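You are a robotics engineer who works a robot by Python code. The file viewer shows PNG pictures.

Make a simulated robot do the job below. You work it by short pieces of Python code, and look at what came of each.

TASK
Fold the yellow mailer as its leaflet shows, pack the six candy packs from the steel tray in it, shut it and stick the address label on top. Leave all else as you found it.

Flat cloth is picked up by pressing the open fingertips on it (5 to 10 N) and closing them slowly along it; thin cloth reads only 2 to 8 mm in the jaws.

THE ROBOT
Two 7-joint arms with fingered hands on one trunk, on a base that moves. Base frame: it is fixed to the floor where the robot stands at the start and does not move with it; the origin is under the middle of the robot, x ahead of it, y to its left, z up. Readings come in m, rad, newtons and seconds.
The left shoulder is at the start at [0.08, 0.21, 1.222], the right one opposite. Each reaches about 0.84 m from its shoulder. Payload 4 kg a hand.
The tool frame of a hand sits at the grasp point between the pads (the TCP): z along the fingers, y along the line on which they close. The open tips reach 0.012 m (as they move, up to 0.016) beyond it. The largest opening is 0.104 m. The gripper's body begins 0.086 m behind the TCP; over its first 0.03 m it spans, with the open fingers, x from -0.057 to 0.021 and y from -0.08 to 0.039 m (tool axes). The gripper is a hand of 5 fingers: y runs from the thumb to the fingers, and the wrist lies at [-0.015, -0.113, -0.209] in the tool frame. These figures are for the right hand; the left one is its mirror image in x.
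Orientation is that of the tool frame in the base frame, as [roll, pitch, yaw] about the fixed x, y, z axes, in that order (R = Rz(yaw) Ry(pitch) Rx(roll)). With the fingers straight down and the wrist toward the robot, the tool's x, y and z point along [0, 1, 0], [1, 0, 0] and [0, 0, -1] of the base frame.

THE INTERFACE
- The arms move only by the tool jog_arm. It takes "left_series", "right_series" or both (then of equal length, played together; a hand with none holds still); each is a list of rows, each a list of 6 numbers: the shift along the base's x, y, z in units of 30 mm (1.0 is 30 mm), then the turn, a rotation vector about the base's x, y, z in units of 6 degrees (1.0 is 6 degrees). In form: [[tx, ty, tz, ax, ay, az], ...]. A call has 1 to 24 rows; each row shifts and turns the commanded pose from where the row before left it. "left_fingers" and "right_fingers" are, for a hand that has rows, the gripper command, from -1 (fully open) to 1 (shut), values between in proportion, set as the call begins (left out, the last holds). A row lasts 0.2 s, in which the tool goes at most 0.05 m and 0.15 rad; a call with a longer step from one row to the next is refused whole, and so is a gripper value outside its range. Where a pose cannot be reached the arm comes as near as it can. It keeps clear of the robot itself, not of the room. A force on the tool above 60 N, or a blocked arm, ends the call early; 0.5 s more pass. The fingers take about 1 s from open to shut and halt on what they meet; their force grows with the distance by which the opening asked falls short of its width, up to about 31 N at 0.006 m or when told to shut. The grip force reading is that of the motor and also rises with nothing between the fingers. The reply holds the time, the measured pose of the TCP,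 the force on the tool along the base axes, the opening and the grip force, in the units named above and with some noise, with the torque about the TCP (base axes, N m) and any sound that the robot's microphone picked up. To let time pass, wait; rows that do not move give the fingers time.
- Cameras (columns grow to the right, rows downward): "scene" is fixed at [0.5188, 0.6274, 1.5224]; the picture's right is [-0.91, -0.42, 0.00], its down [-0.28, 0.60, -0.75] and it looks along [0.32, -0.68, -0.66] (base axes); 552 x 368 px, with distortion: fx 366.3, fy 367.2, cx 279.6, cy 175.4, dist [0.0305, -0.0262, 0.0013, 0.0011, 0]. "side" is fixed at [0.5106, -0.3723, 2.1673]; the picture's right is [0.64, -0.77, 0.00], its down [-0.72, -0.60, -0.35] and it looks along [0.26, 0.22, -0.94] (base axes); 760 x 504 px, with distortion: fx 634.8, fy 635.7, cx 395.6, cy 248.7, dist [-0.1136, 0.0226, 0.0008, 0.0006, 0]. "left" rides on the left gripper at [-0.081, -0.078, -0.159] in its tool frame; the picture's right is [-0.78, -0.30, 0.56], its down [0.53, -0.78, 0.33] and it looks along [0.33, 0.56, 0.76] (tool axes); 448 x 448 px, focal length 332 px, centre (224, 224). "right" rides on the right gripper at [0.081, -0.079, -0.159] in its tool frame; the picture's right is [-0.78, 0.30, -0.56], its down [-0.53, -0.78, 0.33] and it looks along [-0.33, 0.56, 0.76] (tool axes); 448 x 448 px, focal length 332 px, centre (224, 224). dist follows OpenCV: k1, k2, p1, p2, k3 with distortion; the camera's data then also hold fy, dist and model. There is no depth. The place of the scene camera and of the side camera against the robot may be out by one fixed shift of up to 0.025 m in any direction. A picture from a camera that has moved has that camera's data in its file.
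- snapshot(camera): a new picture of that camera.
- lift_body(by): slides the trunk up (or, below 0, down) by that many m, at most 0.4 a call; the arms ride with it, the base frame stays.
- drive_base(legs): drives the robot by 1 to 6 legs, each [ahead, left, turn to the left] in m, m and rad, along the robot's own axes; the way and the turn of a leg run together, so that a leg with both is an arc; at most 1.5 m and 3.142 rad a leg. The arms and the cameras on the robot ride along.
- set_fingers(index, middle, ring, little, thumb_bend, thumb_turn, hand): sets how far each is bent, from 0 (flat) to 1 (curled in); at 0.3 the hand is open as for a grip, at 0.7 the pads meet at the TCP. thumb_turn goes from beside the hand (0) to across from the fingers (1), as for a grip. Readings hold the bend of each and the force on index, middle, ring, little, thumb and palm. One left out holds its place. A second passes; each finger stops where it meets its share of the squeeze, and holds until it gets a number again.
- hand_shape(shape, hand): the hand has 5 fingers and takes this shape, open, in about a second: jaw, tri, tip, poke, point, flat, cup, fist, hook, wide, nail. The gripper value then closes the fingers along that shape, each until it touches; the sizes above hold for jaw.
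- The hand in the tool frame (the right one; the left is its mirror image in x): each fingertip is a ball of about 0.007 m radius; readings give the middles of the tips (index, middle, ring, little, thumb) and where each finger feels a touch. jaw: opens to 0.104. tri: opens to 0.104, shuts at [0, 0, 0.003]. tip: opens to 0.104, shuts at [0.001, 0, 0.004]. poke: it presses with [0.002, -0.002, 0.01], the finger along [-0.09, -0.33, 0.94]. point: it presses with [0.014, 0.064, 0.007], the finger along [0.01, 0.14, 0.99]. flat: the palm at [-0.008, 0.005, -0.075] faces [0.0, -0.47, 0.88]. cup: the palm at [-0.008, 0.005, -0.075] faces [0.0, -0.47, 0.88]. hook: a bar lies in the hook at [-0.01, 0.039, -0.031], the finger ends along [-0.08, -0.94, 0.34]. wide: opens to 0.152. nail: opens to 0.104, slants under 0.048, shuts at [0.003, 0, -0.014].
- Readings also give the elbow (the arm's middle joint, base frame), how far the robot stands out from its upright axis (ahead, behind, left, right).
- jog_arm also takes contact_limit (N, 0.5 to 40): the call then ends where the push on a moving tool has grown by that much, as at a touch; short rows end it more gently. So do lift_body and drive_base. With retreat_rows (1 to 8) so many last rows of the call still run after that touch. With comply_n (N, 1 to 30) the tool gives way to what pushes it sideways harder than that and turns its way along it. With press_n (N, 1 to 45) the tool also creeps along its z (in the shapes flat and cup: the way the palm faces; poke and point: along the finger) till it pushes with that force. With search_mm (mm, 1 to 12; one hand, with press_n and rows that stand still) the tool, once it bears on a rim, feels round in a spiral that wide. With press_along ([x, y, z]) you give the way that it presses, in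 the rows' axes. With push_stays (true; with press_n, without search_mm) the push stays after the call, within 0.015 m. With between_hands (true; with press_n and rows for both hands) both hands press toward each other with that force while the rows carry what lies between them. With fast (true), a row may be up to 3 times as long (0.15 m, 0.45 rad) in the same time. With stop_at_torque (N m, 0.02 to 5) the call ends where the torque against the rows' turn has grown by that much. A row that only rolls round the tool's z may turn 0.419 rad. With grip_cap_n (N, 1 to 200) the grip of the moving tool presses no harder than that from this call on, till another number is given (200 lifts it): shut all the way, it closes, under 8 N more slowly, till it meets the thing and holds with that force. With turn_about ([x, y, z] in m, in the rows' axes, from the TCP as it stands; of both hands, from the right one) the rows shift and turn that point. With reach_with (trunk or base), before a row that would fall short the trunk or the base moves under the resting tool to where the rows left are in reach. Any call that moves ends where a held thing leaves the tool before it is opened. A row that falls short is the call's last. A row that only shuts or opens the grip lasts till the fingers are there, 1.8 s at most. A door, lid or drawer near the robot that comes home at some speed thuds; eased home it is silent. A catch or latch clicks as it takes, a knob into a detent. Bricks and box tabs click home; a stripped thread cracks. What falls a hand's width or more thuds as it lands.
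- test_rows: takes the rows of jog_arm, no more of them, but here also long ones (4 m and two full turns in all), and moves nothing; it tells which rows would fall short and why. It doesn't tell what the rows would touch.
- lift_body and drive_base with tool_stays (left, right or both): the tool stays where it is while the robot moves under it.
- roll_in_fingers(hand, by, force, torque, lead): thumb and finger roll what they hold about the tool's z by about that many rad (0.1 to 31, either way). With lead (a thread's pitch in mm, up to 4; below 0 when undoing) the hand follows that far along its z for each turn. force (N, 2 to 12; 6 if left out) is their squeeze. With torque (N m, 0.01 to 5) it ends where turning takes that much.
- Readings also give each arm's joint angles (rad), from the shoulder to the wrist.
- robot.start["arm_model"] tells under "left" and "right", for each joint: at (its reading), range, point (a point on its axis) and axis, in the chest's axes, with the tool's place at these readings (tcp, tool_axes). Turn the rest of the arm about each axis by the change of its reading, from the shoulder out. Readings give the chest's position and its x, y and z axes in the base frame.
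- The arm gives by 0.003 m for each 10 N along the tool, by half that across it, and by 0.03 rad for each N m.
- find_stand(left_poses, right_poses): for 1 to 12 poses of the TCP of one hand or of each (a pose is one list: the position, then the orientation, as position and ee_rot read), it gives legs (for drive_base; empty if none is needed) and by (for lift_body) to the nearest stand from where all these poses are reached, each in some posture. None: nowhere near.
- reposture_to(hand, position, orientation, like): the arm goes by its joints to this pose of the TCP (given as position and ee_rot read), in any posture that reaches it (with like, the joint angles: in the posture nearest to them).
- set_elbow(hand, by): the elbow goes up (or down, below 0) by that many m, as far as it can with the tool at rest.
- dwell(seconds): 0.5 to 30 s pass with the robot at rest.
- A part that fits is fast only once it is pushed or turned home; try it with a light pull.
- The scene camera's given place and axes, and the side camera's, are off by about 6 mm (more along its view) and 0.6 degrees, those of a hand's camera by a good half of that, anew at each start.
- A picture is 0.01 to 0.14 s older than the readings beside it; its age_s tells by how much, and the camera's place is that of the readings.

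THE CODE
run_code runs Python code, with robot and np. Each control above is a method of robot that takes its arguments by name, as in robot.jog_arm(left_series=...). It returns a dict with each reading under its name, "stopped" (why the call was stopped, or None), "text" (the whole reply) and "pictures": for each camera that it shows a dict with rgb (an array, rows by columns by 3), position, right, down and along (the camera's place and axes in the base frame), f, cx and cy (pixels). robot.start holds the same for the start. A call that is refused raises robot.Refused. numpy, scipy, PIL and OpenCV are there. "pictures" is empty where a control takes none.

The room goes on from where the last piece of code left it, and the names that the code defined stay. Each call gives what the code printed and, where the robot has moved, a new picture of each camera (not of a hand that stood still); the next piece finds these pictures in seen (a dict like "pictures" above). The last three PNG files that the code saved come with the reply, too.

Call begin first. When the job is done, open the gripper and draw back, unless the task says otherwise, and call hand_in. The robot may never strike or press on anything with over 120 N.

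Request:
begin()

```text
The code runs in /workdir/runs/start0.
t: 0.0
left_position: [0.5838, 0.175, 1.1447]
left_ee_rot: [-3.14, 0.001, 1.571]
left_ft_force: [0.1, -0.2, -0.1]
left_moment: [0.03, -0.01, 0.0]
left_gripper_width: 0.1038
left_grasp_force: 0.1
left_shape: jaw
left_bend: [0.3, 0.3, 0.3, 0.3, 0.3, 0.97]
left_finger forces: [0.0, 0.1, 0.0, 0.1, 0.0, 0.0]
left_fingertips: [[-0.0064, 0.0585, 0.003], [0.0113, 0.059, 0.0039], [0.0276, 0.0603, 0.0004], [0.0422, 0.0563, -0.019], [0.0004, -0.0581, 0.0027]]
left_joint angles: [-0.051, 1.147, 0.0, 1.513, -0.033, -2.012, 0.026]
left_elbow: [0.3469, 0.1962, 1.08]
right_position: [0.5357, -0.286, 1.0752]
right_ee_rot: [-3.14, -0.002, 1.571]
right_ft_force: [0.1, 0.0, 0.5]
right_moment: [0.04, -0.01, -0.02]
right_gripper_width: 0.1037
right_grasp_force: 0.2
right_shape: jaw
right_bend: [0.3, 0.3, 0.3, 0.3, 0.3, 0.97]
right_finger forces: [0.1, 0.1, 0.1, 0.0, 0.1, 0.1]
right_fingertips: [[0.0058, 0.0575, 0.0026], [-0.0107, 0.0588, 0.0039], [-0.0278, 0.059, 0.0], [-0.043, 0.0563, -0.0193], [0.0007, -0.0587, 0.0022]]
right_joint angles: [0.278, 0.88, -0.016, 1.74, 0.187, -1.981, -0.133]
right_elbow: [0.2903, -0.2685, 1.0149]
trunk travel left (down, up): [-0.597, 0.243]
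robot x, y, heading: [0.0008, -0.0022, -0.002]
stands out: [0.66, 0.27, 0.277, 0.35]
chest position: [0.0042, -0.0013, 1.2236]
chest axes: [[1.0, 0.0, -0.0031], [0.0, 1.0, 0.0004], [0.0031, -0.0004, 1.0]]
at 0 s; pictures: scene, right, left, side
```

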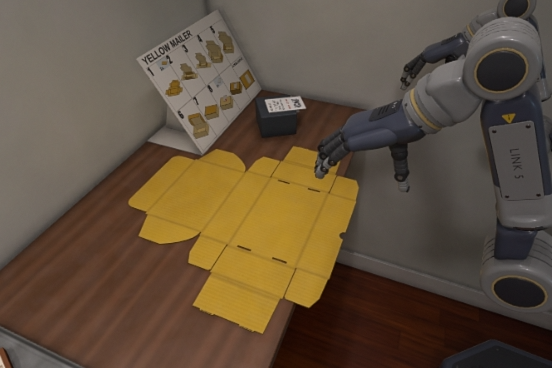

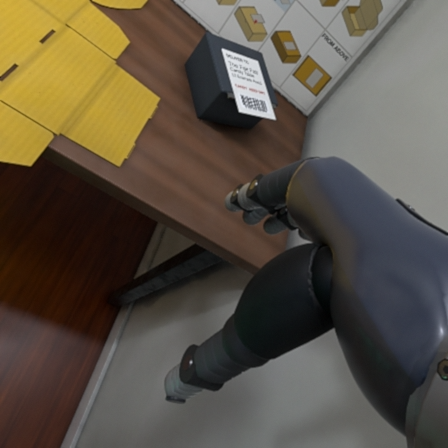

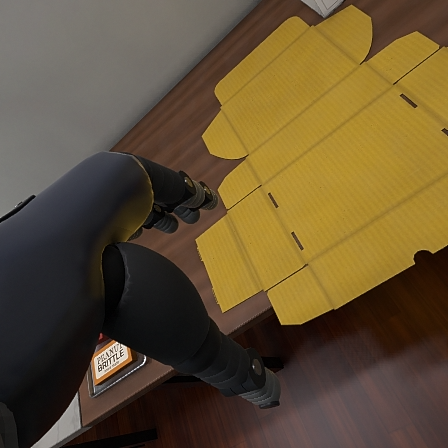

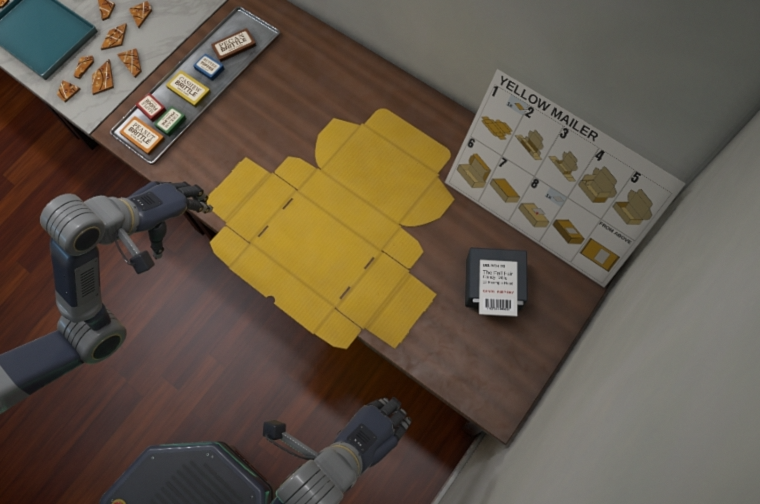

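```python
import numpy as np, cv2, json, os, time
from PIL import Image
s=robot.start
print(s.keys())
for k,p in s['pictures'].items():
    print(k,{kk:(vv if kk!='rgb' else vv.shape) for kk,vv in p.items()})
print(json.dumps(s['arm_model'],default=lambda o:np.array(o).tolist()))
def save(img,name,box=None,sc=1):
    if isinstance(img,dict): img=img['rgb']
    im=Image.fromarray(np.asarray(img).astype(np.uint8))
    if box: im=im.crop(box)
    if sc!=1: im=im.resize((int(im.width*sc),int(im.height*sc)),Image.BICUBIC)
    im.save(name)
P=s['pictures']
save(P['side'],'a.png',(430,55,700,300),4)
save(P['side'],'b.png',(190,90,470,360),4)
save(P['scene'],'c.png',(110,0,380,345),3)
print(os.getcwd())
```

```text
dict_keys(['stopped', 'text', 't', 'left_position', 'left_ee_rot', 'left_ft_force', 'left_moment', 'left_gripper_width', 'left_grasp_force', 'left_shape', 'left_bend', 'left_finger forces', 'left_fingertips', 'left_joint angles', 'left_elbow', 'right_position', 'right_ee_rot', 'right_ft_force', 'right_moment', 'right_gripper_width', 'right_grasp_force', 'right_shape', 'right_bend', 'right_finger forces', 'right_fingertips', 'right_joint angles', 'right_elbow', 'trunk travel left (down, up)', 'robot x, y, heading', 'stands out', 'chest position', 'chest axes', 'pictures', 'arm_model'])
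scene {'position': array([0.5188, 0.6274, 1.5224]), 'right': array([-0.9065, -0.4222,  0.    ]), 'down': array([-0.2773,  0.5953, -0.7541]), 'along': array([ 0.3184, -0.6836, -0.6567]), 'f': 366.3, 'cx': 279.6, 'cy': 175.4, 'fy': 367.2, 'dist': array([ 0.0305, -0.0262,  0.0013,  0.0011,  0.    ]), 'model': 'radial', 'age_s': 0.051, 'rgb': (368, 552, 3)}
right {'position': array([ 0.4574, -0.206 ,  1.2323]), 'right': array([ 0.2971, -0.7761,  0.5562]), 'down': array([-0.7777, -0.5347, -0.3305]), 'along': array([ 0.554 , -0.3343, -0.7625]), 'f': 331.8, 'cx': 224.0, 'cy': 224.0, 'age_s': 0.034, 'rgb': (448, 448, 3)}
left {'position': array([0.5052, 0.0923, 1.3047]), 'right': array([-0.2978, -0.7751, -0.5572]), 'down': array([-0.7769,  0.536 , -0.3304]), 'along': array([ 0.5547,  0.3346, -0.7618]), 'f': 331.8, 'cx': 224.0, 'cy': 224.0, 'age_s': 0.034, 'rgb': (448, 448, 3)}
side {'position': array([ 0.5106, -0.3723,  2.1673]), 'right': array([ 0.6439, -0.7651,  0.    ]), 'down': array([-0.718 , -0.6042, -0.3455]), 'along': array([ 0.2643,  0.2225, -0.9384]), 'f': 634.8, 'cx': 395.6, 'cy': 248.7, 'fy': 635.7, 'dist': array([-0.1136,  0.0226,  0.0008,  0.0006,  0.    ]), 'model': 'radial', 'age_s': 0.043, 'rgb': (504, 760, 3)}
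{"left": {"at": [-0.05027, 1.14738, -0.00035, 1.51285, -0.03334, -2.01289, 0.02618], "range": [[-1.8675, 1.8675], [-1.15192, 2.16421], [-2.56563, 2.56563], [0.03491, 2.56563], [-2.86234, 2.86234], [-2.00713, 2.00713], [-3.00197, 3.00197]], "point": [[0.0759, 0.2105, 0.0703], [0.0762, 0.2104, 0.0003], [0.1582, 0.2063, -0.0365], [0.3416, 0.1971, -0.1404], [0.3679, 0.1957, -0.046], [0.4617, 0.191, 0.1352], [0.5041, 0.1909, 0.0795]], "axis": [[-0.0031, 0.0004, 1.0], [-0.0503, -0.9987, 0.0002], [-0.9118, 0.046, 0.408], [-0.0504, -0.9987, -0.0001], [-0.4595, 0.0233, -0.8879], [-0.0208, -0.9997, -0.0155], [-0.6059, 0.0003, 0.7955]], "slides": [false, false, false, false, false, false, false], "tcp": [0.5762, 0.1759, -0.0735], "tool_axes": [[0.0, 1.0, -0.0004], [1.0, 0.0, 0.0051], [0.0051, -0.0004, -1.0]]}, "right": {"at": [0.27698, 0.87895, -0.01588, 1.73992, 0.18605, -1.98077, -0.13195], "range": [[-1.8675, 1.8675], [-1.15192, 2.16421], [-2.56563, 2.56563], [0.03491, 2.56563], [-2.86234, 2.86234], [-2.00713, 2.00713], [-3.00197, 3.00197]], "point": [[0.0759, -0.2095, 0.0704], [0.0762, -0.2096, 0.0004], [0.143, -0.2285, -0.0568], [0.2867, -0.2696, -0.2057], [0.3162, -0.2766, -0.1124], [0.4145, -0.3013, 0.0646], [0.4569, -0.3012, 0.0089]], "axis": [[0.0031, -0.0004, -1.0], [-0.2735, -0.9619, -0.0005], [0.7427, -0.2108, -0.6356], [-0.2637, -0.9645, 0.0117], [0.4817, -0.1212, 0.8679], [-0.1046, -0.9913, -0.0803], [0.606, 0.0005, -0.7955]], "slides": [false, false, false, false, false, false, false], "tcp": [0.529, -0.2861, -0.144], "tool_axes": [[-0.0001, 1.0, 0.0006], [1.0, 0.0001, 0.0052], [0.0052, 0.0006, -1.0]]}}
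/workdir/runs/start0
at 0 s; pictures: a.png, b.png, c.png
```

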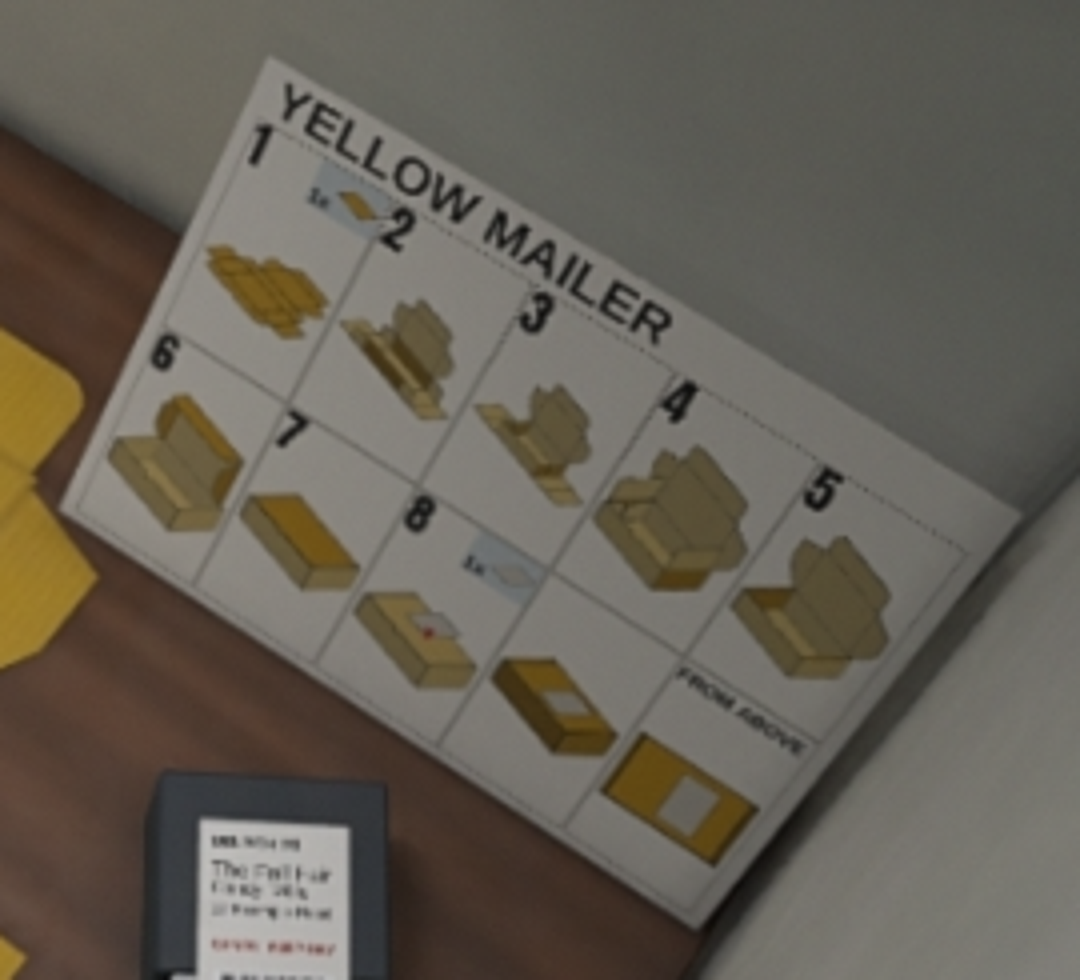

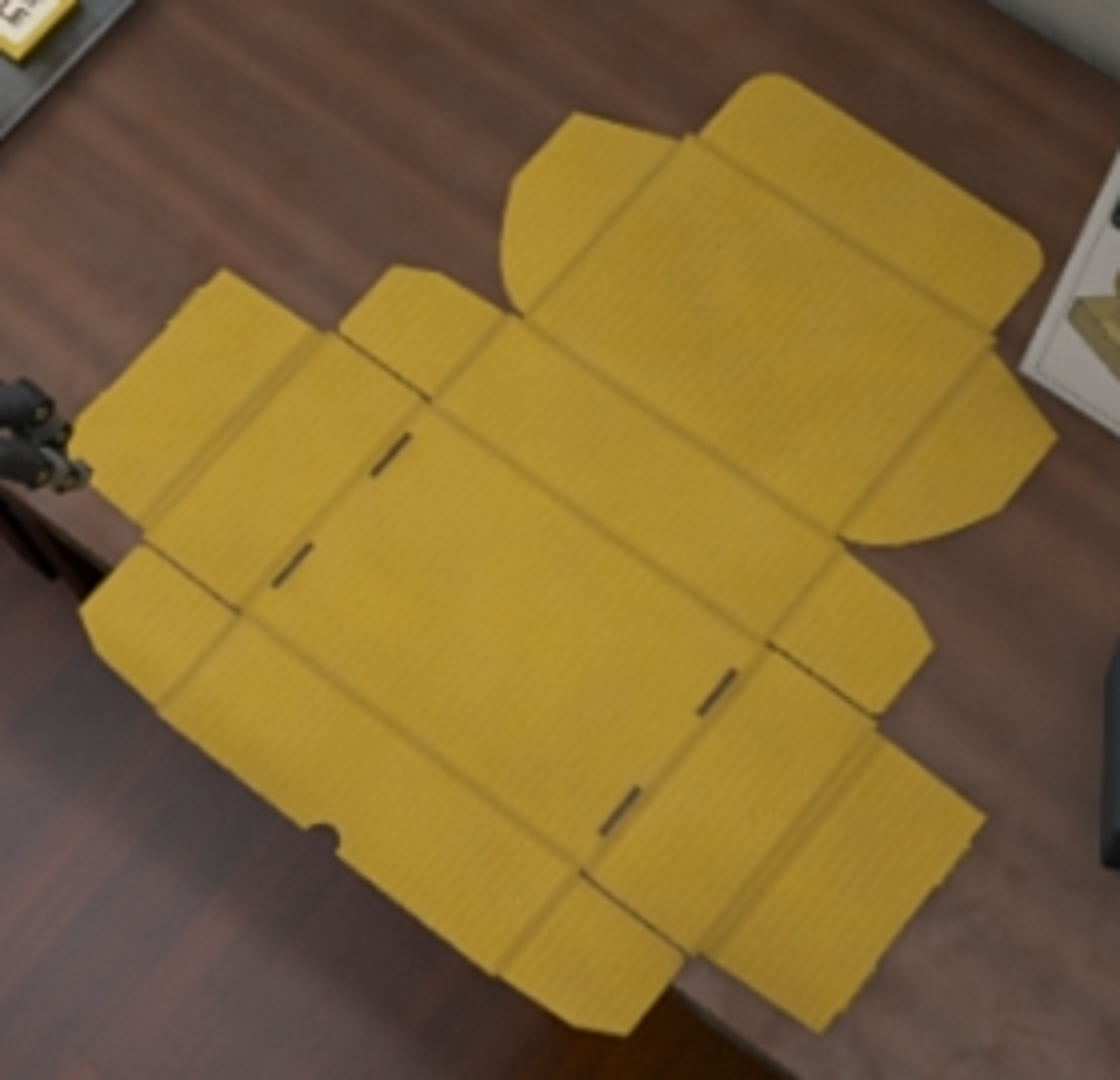

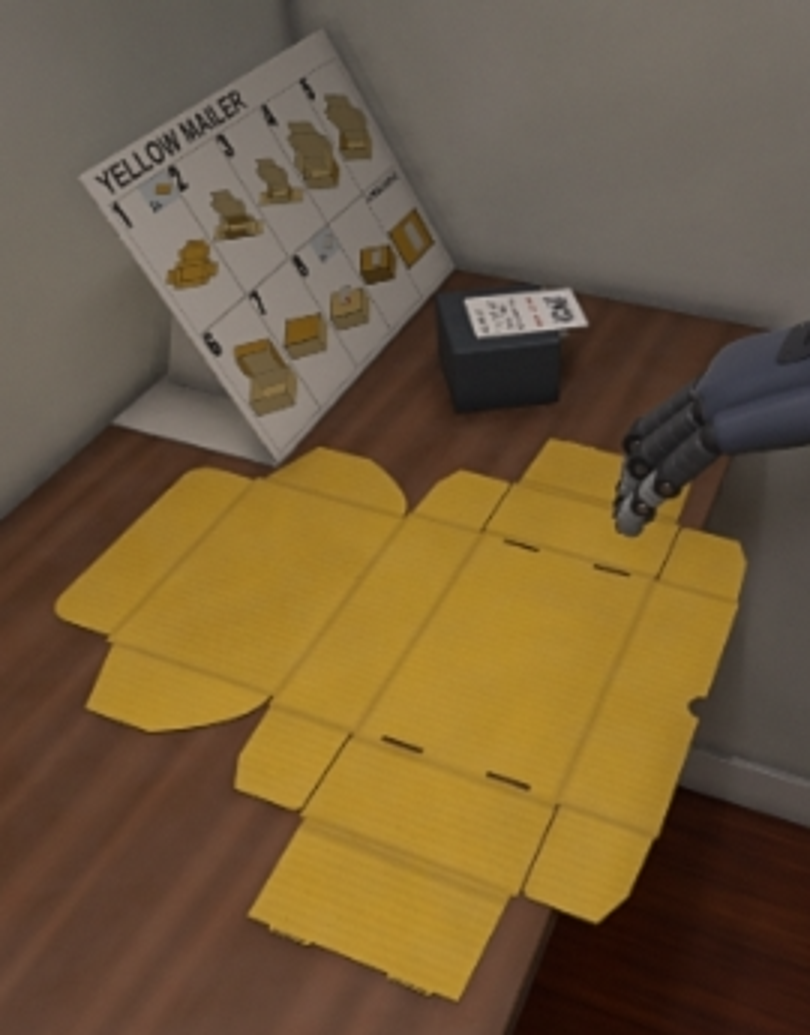

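```python
from scipy.spatial.transform import Rotation as Rot
np.set_printoptions(precision=4,suppress=True,linewidth=160)
def camK(p):
    return np.array([[p['f'],0,p['cx']],[0,p.get('fy',p['f']),p['cy']],[0,0,1.]]), np.array(p.get('dist',np.zeros(5)),float)
def camR(p): return np.array([p['right'],p['down'],p['along']]).T
def ray(p,uv):
    K,d=camK(p)
    n=cv2.undistortPoints(np.array([[uv]],float),K,d)[0,0]
    v=camR(p)@np.array([n[0],n[1],1.]); return np.array(p['position'],float),v/np.linalg.norm(v)
def onz(p,uv,z):
    o,v=ray(p,uv); return o+v*(z-o[2])/v[2]
def onplane(p,uv,p0,n):
    o,v=ray(p,uv); return o+v*np.dot(np.array(p0)-o,n)/np.dot(v,n)
def proj(p,X):
    X=np.atleast_2d(np.array(X,float)); K,d=camK(p)
    Xc=(X-p['position'])@camR(p)
    uv,_=cv2.projectPoints(Xc,np.zeros(3),np.zeros(3),K,d); return uv[:,0,:]
def tri(*obs):
    A=np.zeros((3,3));b=np.zeros(3);rs=[]
    for p,uv in obs:
        o,v=ray(p,uv);M=np.eye(3)-np.outer(v,v);A+=M;b+=M@o;rs.append((o,M))
    X=np.linalg.solve(A,b); return X,[round(float(np.linalg.norm(M@(X-o))),4) for o,M in rs]
sd=lambda x,y:(190+x/4-0.375,90+y/4-.375)
sc_=lambda x,y:(110+x/3-.33,y/3-.33)
pairs={'base FL':((240,611),(556,804)),'base FR':((581,872),(659,578)),'base BL':((430,400),(352,734)),'base BR':((769,645),(487,531)),
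'lid BL':((524,317),(272,696)),'lid BR':((841,540),(408,514)),'lid TL':((692,137),(110,641)),'lid TR':((993,342),(262,479)),
'rollL back':((223,269),(249,915)),'rollR back':((986,818),(553,438)),'wingL':((576,113),(87,709)),'wingR':((1058,437),(323,447))}
for k,(a,b) in pairs.items(): print(k,*tri((P['side'],sd(*a)),(P['scene'],sc_(*b))))
save(P['left'],'a.png',None,2.4)
save(P['right'],'b.png',None,2.4)
save(P['side'],'c.png',(0,0,300,200),4)
```

```text
base FL [0.6829 0.195  0.8602] [0.0011, 0.0011]
base FR [ 0.6927 -0.0507  0.8653] [0.0002, 0.0002]
base BL [0.8458 0.2027 0.8599] [0.0019, 0.0019]
base BR [ 0.8543 -0.0438  0.8647] [0.0, 0.0]
lid BL [0.9202 0.1975 0.8605] [0.0029, 0.0029]
lid BR [ 0.9286 -0.0337  0.8651] [0.0017, 0.0017]
lid TL [1.0739 0.2034 0.8589] [0.0033, 0.0033]
lid TR [ 1.08   -0.0208  0.8641] [0.0027, 0.0027]
rollL back [0.8304 0.3563 0.858 ] [0.0025, 0.0025]
rollR back [ 0.8542 -0.1961  0.8669] [0.0005, 0.0005]
wingL [1.0415 0.2673 0.8599] [0.0033, 0.0033]
wingR [ 1.0548 -0.0872  0.8658] [0.0012, 0.0012]
at 0 s; pictures: a.png, b.png, c.png
```

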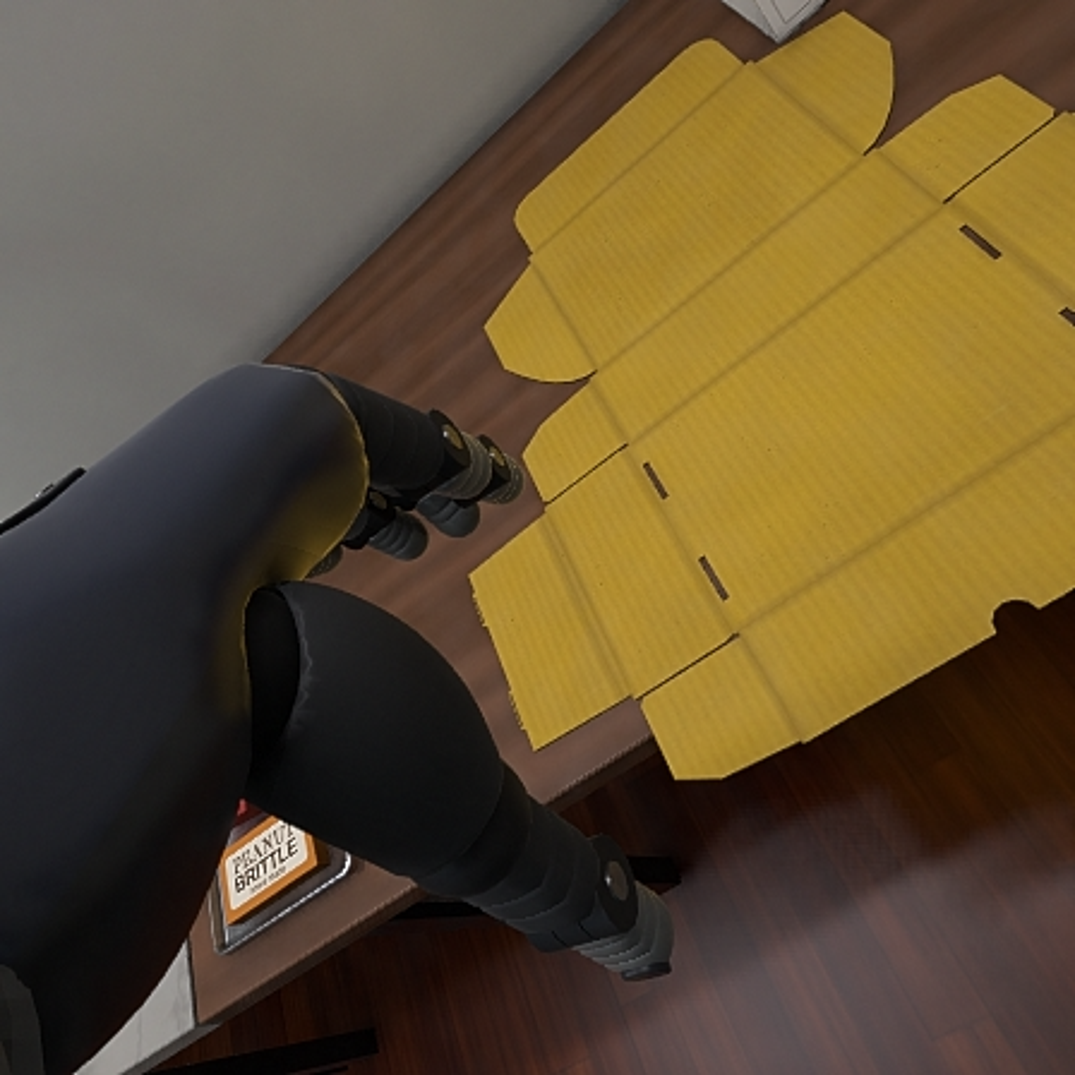

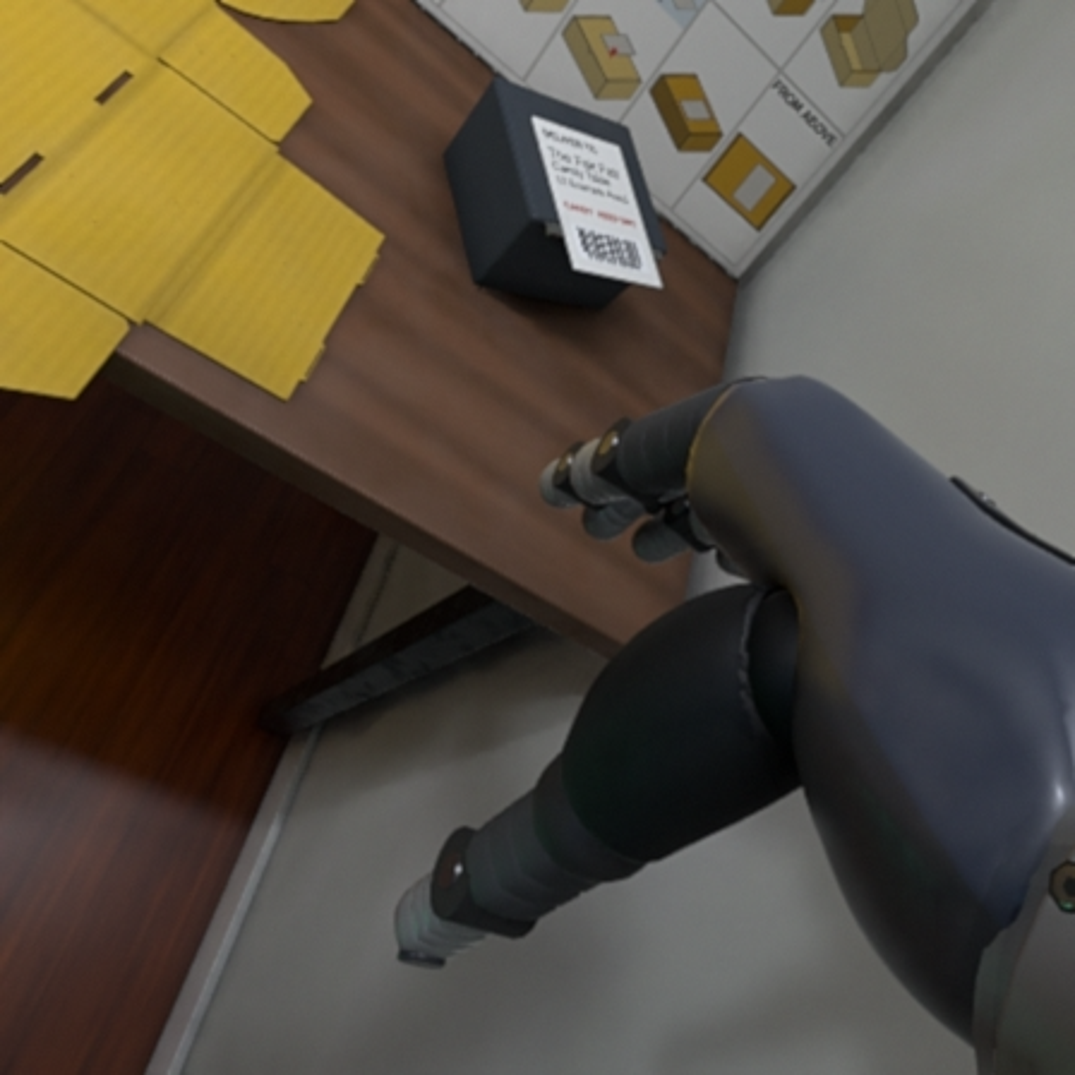

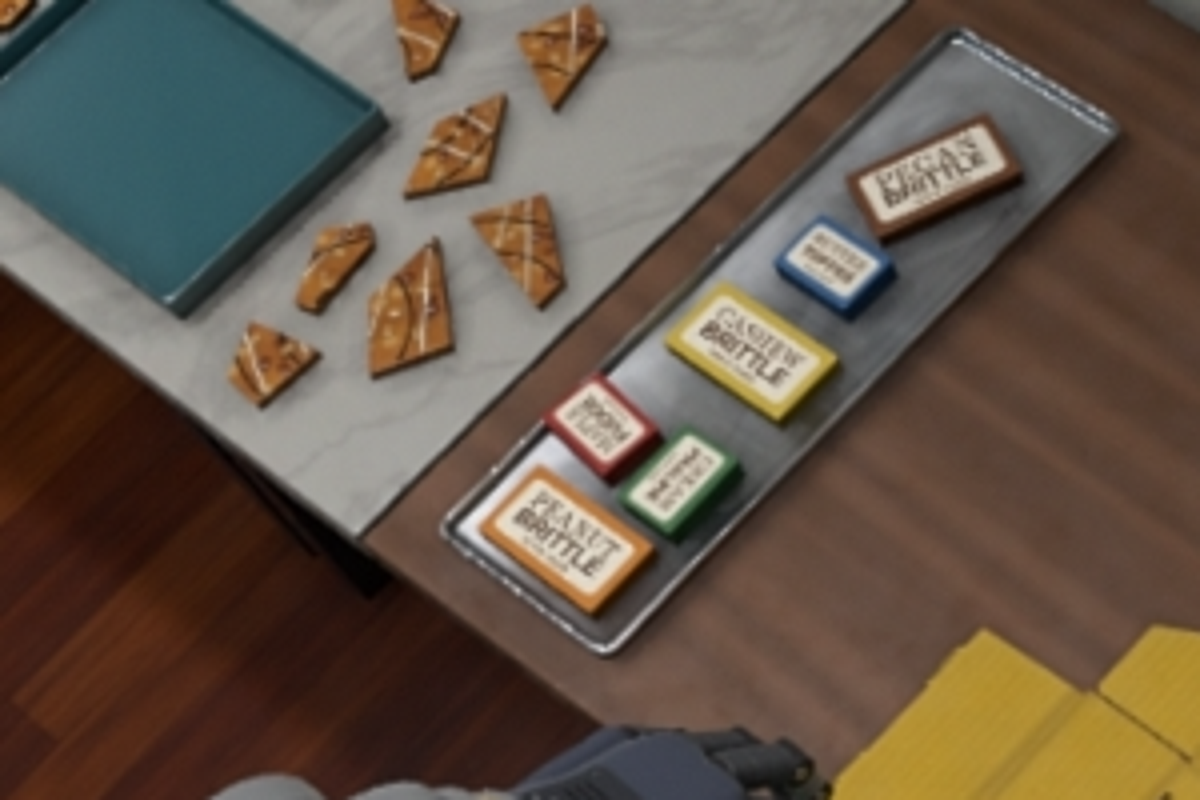

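```python
lf=lambda x,y:(x/2.4-.29,y/2.4-.29)
for k,(a,b,c) in {'base FL':((240,611),(556,804),(738,635)),'base BL':((430,400),(352,734),(628,444)),'base BR':((769,645),(487,531),(945,203)),'lid TL':((692,137),(110,641),(531,257)),'lid TR':((993,342),(262,479),(750,62))}.items():
    print(k,tri((P['side'],sd(*a)),(P['left'],lf(*c))),tri((P['scene'],sc_(*b)),(P['left'],lf(*c))))
print('BR both hands',tri((P['left'],lf(945,203)),(P['right'],lf(160,60))))
print('sideR back both hands',tri((P['left'],lf(1057,113)),(P['right'],lf(280,146))))
sa=lambda x,y:(430+x/4-.375,55+y/4-.375)
for k,(a,b) in {'leaf TL':((270,57),(80,178)),'leaf TR':((1020,513),(323,30)),'leaf BL':((62,510),(277,463)),'leaf BR':((697,928),(455,268)),'label far L':((200,820),(464,298))}.items():
    print(k,*tri((P['side'],sa(*a)),(P['scene'],sc_(*b))))
for uv in [(506,444),(357,337),(214,234),(91,135),(610,288),(228,0)]: print(uv,onz(P['side'],uv,0.86))
help(robot.jog_arm)
print([m for m in dir(robot) if not m.startswith('_')])
```

```text
base FL (array([0.6787, 0.1849, 0.8821]), [0.0005, 0.0005]) (array([0.6874, 0.1906, 0.8546]), [0.002, 0.002])
base BL (array([0.8388, 0.193 , 0.8782]), [0.001, 0.001]) (array([0.8532, 0.1979, 0.8549]), [0.0026, 0.0026])
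base BR (array([ 0.853 , -0.045 ,  0.8716]), [0.0006, 0.0006]) (array([ 0.8564, -0.0458,  0.8647]), [0.0022, 0.0022])
lid TL (array([1.0636, 0.1946, 0.8751]), [0.0, 0.0]) (array([1.0836, 0.1995, 0.8563]), [0.0028, 0.0028])
lid TR (array([ 1.0732, -0.0241,  0.874 ]), [0.0005, 0.0005]) (array([ 1.0882, -0.0264,  0.8609]), [0.0018, 0.0018])
BR both hands (array([ 0.8575, -0.0464,  0.8608]), [0.0038, 0.0038])
sideR back both hands (array([ 0.8647, -0.1199,  0.8594]), [0.0038, 0.0038])
leaf TL [ 1.2247 -0.0341  1.1295] [0.0038, 0.0038]
leaf TR [ 1.2492 -0.4523  1.1319] [0.0021, 0.0021]
leaf BL [ 1.077  -0.0447  0.8669] [0.0041, 0.0041]
leaf BR [ 1.1003 -0.4639  0.8701] [0.0016, 0.0016]
label far L [ 0.9513 -0.2284  0.9778] [0.0154, 0.0154]
(506, 444) [ 0.7034 -0.4978  0.86  ]
(357, 337) [ 0.6763 -0.1271  0.86  ]
(214, 234) [0.6442 0.2709 0.86  ]
(91, 135) [0.6273 0.6936 0.86  ]
(610, 288) [ 1.1093 -0.4772  0.86  ]
(228, 0) [1.1291 0.7282 0.86  ]
Help on function call in module __main__:

call(**given)

['Refused', 'start']
at 0 s; pictures: none, as the robot has not moved
```

```python
S=dict(robot.start)
def upd(r):
    global S
    for k,v in r.items():
        if k!='pictures': S[k]=v
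    return r
def pos(h): return np.array(S[h+'_position'],float)
def rot(h): return Rot.from_euler('xyz',S[h+'_ee_rot']).as_matrix()
R0=np.array([[0,1,0],[1,0,0],[0,0,-1.]]).T
def Rx(d): return Rot.from_euler('x',d,degrees=True).as_matrix()
def Ry(d): return Rot.from_euler('y',d,degrees=True).as_matrix()
def Rz(d): return Rot.from_euler('z',d,degrees=True).as_matrix()
def eul(R): return Rot.from_matrix(R).as_euler('xyz').tolist()
def mkrows(p0,R0_,wps,step=0.03,astep=0.12,n=None):
    rows=[];p=np.array(p0,float);R=R0_
    for (q,Q) in wps:
        q=p if q is None else np.array(q,float);Q=R if Q is None else Q
        d=q-p;rv=Rot.from_matrix(Q@R.T).as_rotvec()
        k=n or max(1,int(np.ceil(max(np.linalg.norm(d)/step,np.linalg.norm(rv)/astep)-1e-6)))
        rows+=[list(d/k/0.03)+list(np.degrees(rv/k)/6)]*k
        p,R=q,Q
    return rows
def brief(r,hs=('left','right')):
    out=[]
    for h in hs:
        if h+'_position' in S: out.append(f"{h[0].upper()} p={np.round(S[h+'_position'],4)} F={np.round(S[h+'_ft_force'],1)} w={S[h+'_gripper_width']:.4f} g={S[h+'_grasp_force']}")
    print(f"t={S['t']:.1f}",' | '.join(out),('STOP: '+str(r['stopped'])) if r.get('stopped') else '')
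    for l in r['text'].split('\n'):
        key=l.split(':')[0]
        if key not in r and not l.startswith('at ') and l.strip(): print('   >>',l)
        elif key in ('sound','sounds','heard'): print('   >>',l)
r=upd(robot.drive_base(legs=[[0.2,0,0]]))
print(r['text'])
```

```text
t: 2.5
left_position: [0.7884, 0.1757, 1.1459]
left_ee_rot: [-3.14, 0.001, 1.573]
left_ft_force: [-0.3, 0.2, 0.6]
left_moment: [0.01, -0.04, 0.0]
left_gripper_width: 0.1037
left_grasp_force: 0.1
left_shape: jaw
left_bend: [0.3, 0.3, 0.3, 0.3, 0.3, 0.97]
left_finger forces: [0.1, 0.0, 0.0, 0.0, 0.0, 0.1]
left_fingertips: [[-0.0064, 0.0585, 0.003], [0.0113, 0.059, 0.0039], [0.0276, 0.0603, 0.0004], [0.0422, 0.0563, -0.019], [0.0004, -0.0581, 0.0027]]
left_joint angles: [-0.051, 1.148, 0.0, 1.511, -0.033, -2.016, 0.026]
left_elbow: [0.5505, 0.1972, 1.08]
right_position: [0.7404, -0.2861, 1.0745]
right_ee_rot: [-3.14, -0.002, 1.573]
right_ft_force: [-0.5, 1.2, 0.2]
right_moment: [0.01, -0.02, 0.02]
right_gripper_width: 0.1037
right_grasp_force: 0.1
right_shape: jaw
right_bend: [0.3, 0.3, 0.3, 0.3, 0.3, 0.97]
right_finger forces: [0.0, 0.0, 0.0, 0.1, 0.2, 0.1]
right_fingertips: [[0.0058, 0.0575, 0.0026], [-0.0107, 0.0588, 0.0039], [-0.0278, 0.059, 0.0], [-0.043, 0.0563, -0.0193], [0.0007, -0.0587, 0.0022]]
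right_joint angles: [0.278, 0.88, -0.016, 1.74, 0.187, -1.983, -0.131]
right_elbow: [0.4956, -0.2696, 1.0164]
trunk travel left (down, up): [-0.597, 0.243]
robot x, y, heading: [0.2035, 0.0023, 0.006]
stands out: [0.659, 0.27, 0.277, 0.349]
chest position: [0.2081, -0.0003, 1.2219]
chest axes: [[1.0, 0.0015, -0.0032], [-0.0015, 1.0, 0.0004], [0.0032, -0.0004, 1.0]]
at 2 s; pictures: scene, right, left, side
```

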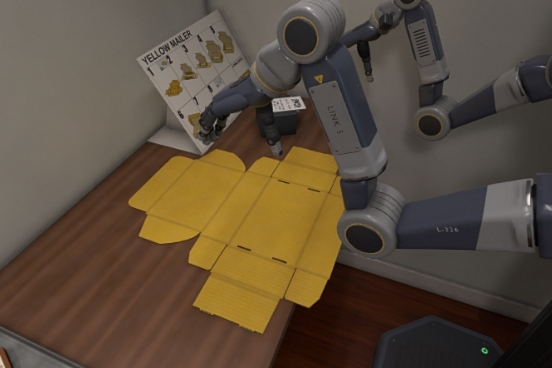

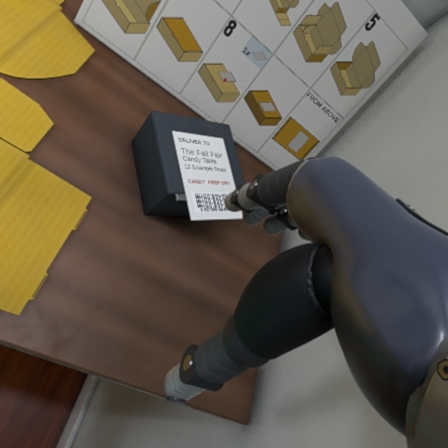

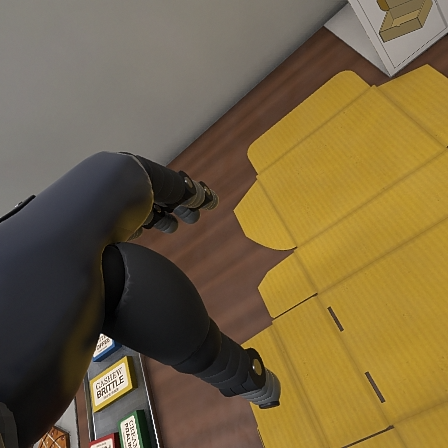

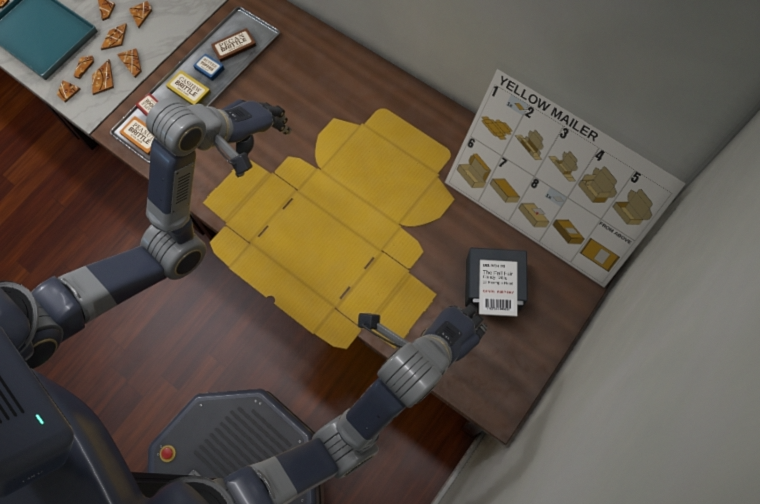

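```python
PIC={}
def jog(L=None,Rr=None,quiet=False,**kw):
    a={}
    if L is not None and Rr is not None:
        n=max(len(L),len(Rr));L=L+[[0]*6]*(n-len(L));Rr=Rr+[[0]*6]*(n-len(Rr))
    n=len(L if L is not None else Rr)
    for i in range(0,n,24):
        a={}
        if L is not None: a['left_series']=[[float(x) for x in w] for w in L[i:i+24]]
        if Rr is not None: a['right_series']=[[float(x) for x in w] for w in Rr[i:i+24]]
        r=upd(robot.jog_arm(**a,**kw))
        PIC.update(r.get('pictures',{}))
        if r['stopped']: break
    if not quiet or r['stopped']: brief(r,[h for h,x in (('left',L),('right',Rr)) if x is not None])
    return r
def go(h,wps,step=0.03,astep=0.12,n=None,f=None,**kw):
    if isinstance(wps,tuple): wps=[wps]
    rows=mkrows(pos(h),rot(h),wps,step,astep,n)
    if f is not None: kw[h+'_fingers']=f
    return jog(L=rows,**kw) if h=='left' else jog(Rr=rows,**kw)
def test(h,wps,step=0.1,astep=0.4):
    if isinstance(wps,tuple): wps=[wps]
    rows=mkrows(pos(h),rot(h),wps,step,astep)
    r=robot.test_rows(**{h+'_series':[[float(x) for x in w] for w in rows]});print(r['text']);return r
def snap(c):
    r=robot.snapshot(camera=c);PIC[c]=r['pictures'][c];return PIC[c]
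Ra=Ry(-30)@R0
test('right',[((0.8,-0.2,1.13),Ra),((1.04,-0.2,1.1),Ra)])
r=go('right',[((0.8,-0.2,1.13),Ra),((1.04,-0.2,1.1),Ra)])
print(r['text']); print(r['pictures'].keys())
save(snap('right'),'a.png',None,2.4)
```

```text
every row is in reach
right fingertips at the last pose, as now bent (base frame): [[1.091, -0.193, 1.128], [1.092, -0.21, 1.127], [1.09, -0.227, 1.131], [1.079, -0.242, 1.146], [0.989, -0.199, 1.07]]
t=6.1 R p=[ 1.0404 -0.1995  1.1005] F=[ 0.6  0.4 -0.7] w=0.1034 g=0.0 
t: 6.1
left_position: [0.7886, 0.176, 1.1456]
left_ee_rot: [-3.14, 0.001, 1.573]
left_ft_force: [0.2, 0.1, -0.2]
left_moment: [0.0, 0.04, 0.0]
left_gripper_width: 0.1037
left_grasp_force: 0.1
left_shape: jaw
left_bend: [0.3, 0.3, 0.3, 0.3, 0.3, 0.97]
left_finger forces: [0.0, 0.0, 0.0, 0.1, 0.1, 0.1]
left_fingertips: [[-0.0064, 0.0585, 0.003], [0.0113, 0.059, 0.0039], [0.0276, 0.0603, 0.0004], [0.0422, 0.0563, -0.019], [0.0004, -0.0581, 0.0027]]
left_joint angles: [-0.051, 1.148, 0.0, 1.513, -0.033, -2.016, 0.026]
left_elbow: [0.5487, 0.1995, 1.083]
right_position: [1.0404, -0.1995, 1.1005]
right_ee_rot: [2.617, 0.0, 1.573]
right_ft_force: [0.6, 0.4, -0.7]
right_moment: [0.01, 0.02, 0.0]
right_gripper_width: 0.1034
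right_grasp_force: 0.0
right_shape: jaw
right_bend: [0.3, 0.3, 0.3, 0.3, 0.3, 0.97]
right_finger forces: [0.0, 0.0, 0.0, 0.0, 0.1, 0.0]
right_fingertips: [[0.0058, 0.0575, 0.0026], [-0.0107, 0.0588, 0.0039], [-0.0278, 0.059, 0.0], [-0.043, 0.0563, -0.0193], [0.0007, -0.0587, 0.0022]]
right_joint angles: [0.037, 1.223, -0.08, 0.712, 0.054, -0.757, 0.026]
right_elbow: [0.5582, -0.2201, 1.1]
right joints allow a turn about the tool's z of: [1.047, -0.698]
trunk travel left (down, up): [-0.597, 0.243]
robot x, y, heading: [0.2034, 0.0023, 0.006]
stands out: [0.898, 0.27, 0.278, 0.277]
chest position: [0.2091, 0.0002, 1.2223]
chest axes: [[1.0, 0.0015, -0.0038], [-0.0015, 1.0, 0.0001], [0.0038, -0.0001, 1.0]]
dict_keys([])
at 6 s; pictures: scene, right, side, a.png
```

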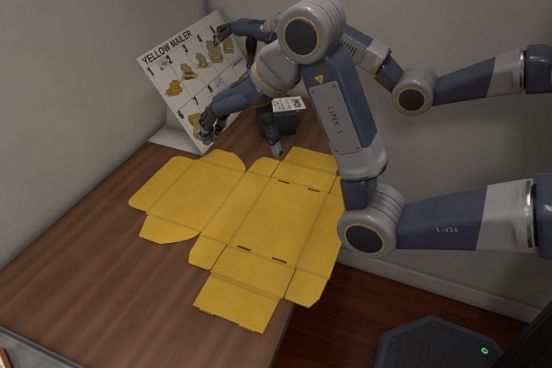

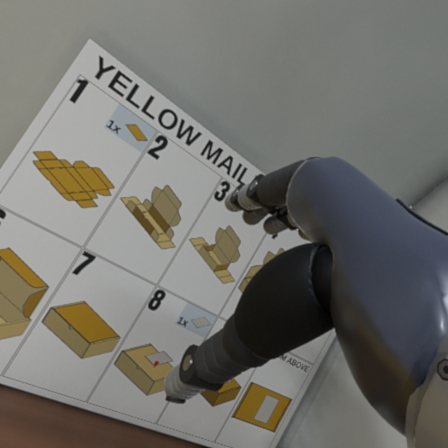

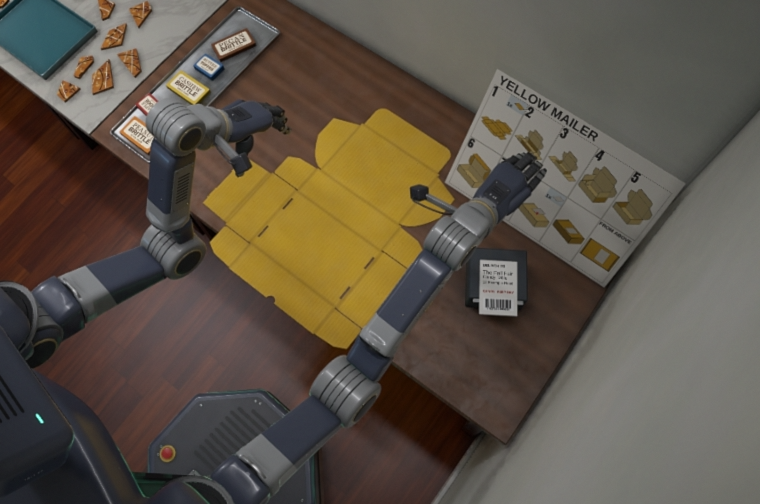

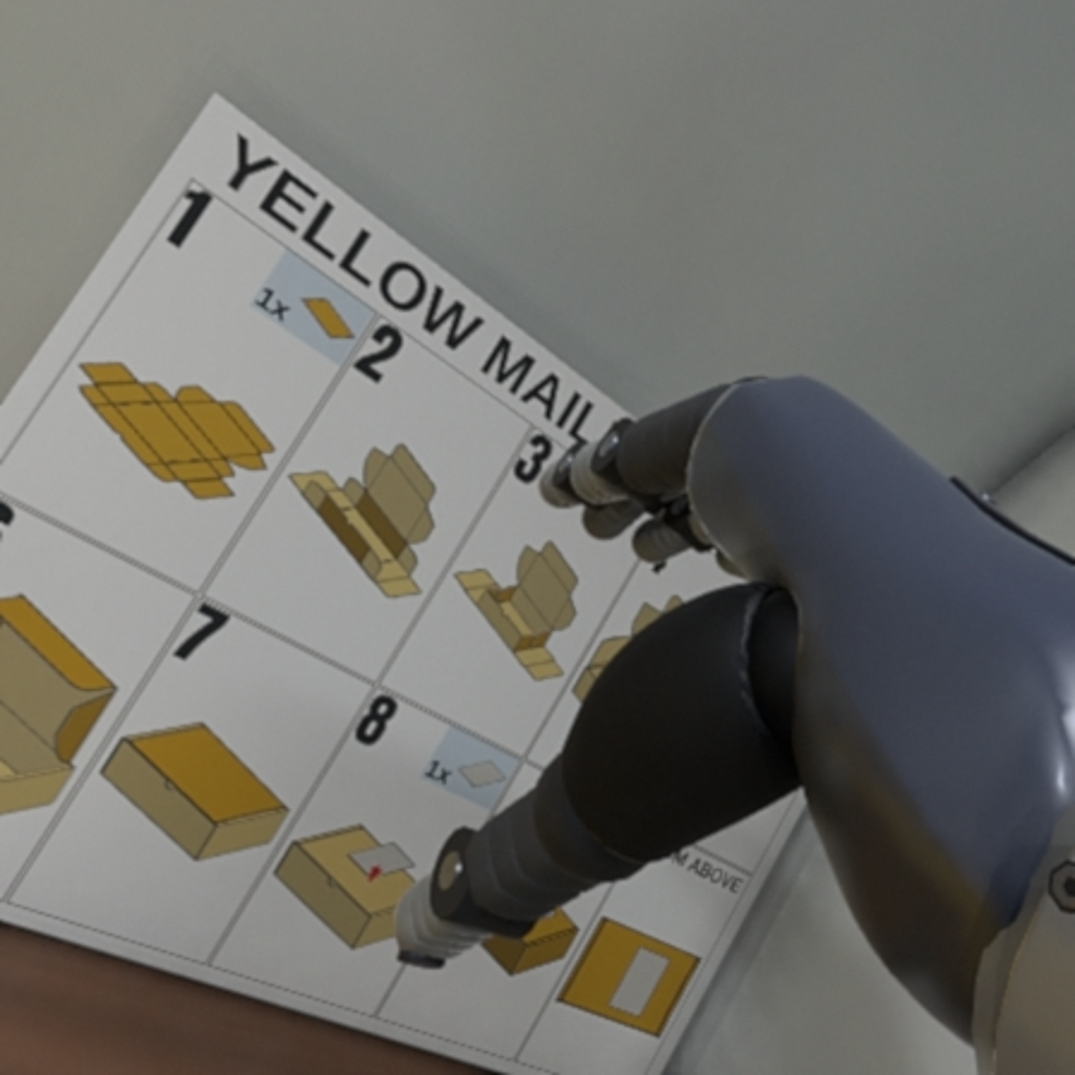

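```python
V1=PIC['right']
def rectify(p,o,ex,ey,w,h,ppm):
    gx,gy=np.meshgrid(np.arange(int(w*ppm))/ppm,np.arange(int(h*ppm))/ppm)
    X=np.array(o)+gx[...,None]*np.array(ex)+gy[...,None]*np.array(ey)
    Xc=(X-p['position'])@camR(p);K,d=camK(p)
    x=Xc[...,0]/Xc[...,2];y=Xc[...,1]/Xc[...,2];r2=x*x+y*y
    k=1+d[0]*r2+d[1]*r2*r2
    xd=x*k+2*d[2]*x*y+d[3]*(r2+2*x*x);yd=y*k+d[2]*(r2+2*y*y)+2*d[3]*x*y
    u=K[0,0]*xd+K[0,2];v=K[1,1]*yd+K[1,2];u[Xc[...,2]<0.01]=-10
    return cv2.remap(np.asarray(p['rgb']),u.astype(np.float32),v.astype(np.float32),cv2.INTER_CUBIC)
TL=np.array([1.2247,-0.0341,1.1295]);ex=np.array([1.2492,-0.4523,1.1319])-TL;ex/=np.linalg.norm(ex);ey=np.array([1.077,-0.0447,0.8669])-TL;ey/=np.linalg.norm(ey)
go('right',((1.05,-0.2,1.08),Ry(-12)@R0));V2=snap('right')
go('right',((1.05,-0.35,1.09),Ry(-15)@R0));V3=snap('right')
for n,v in zip('abc',(V1,V2,V3)): save(rectify(v,TL-0.01*ex-.01*ey,ex,ey,0.44,0.32,3200),n+'.png')
```

```text
t=7.3 R p=[ 1.0494 -0.1987  1.0834] F=[0.5 1.2 0.8] w=0.1034 g=0.1 
t=8.4 R p=[ 1.047  -0.2576  1.0861] F=[-1.1  0.2  0.8] w=0.1034 g=0.0
at 8 s; pictures: scene, right, side, a.png, b.png, c.png
```

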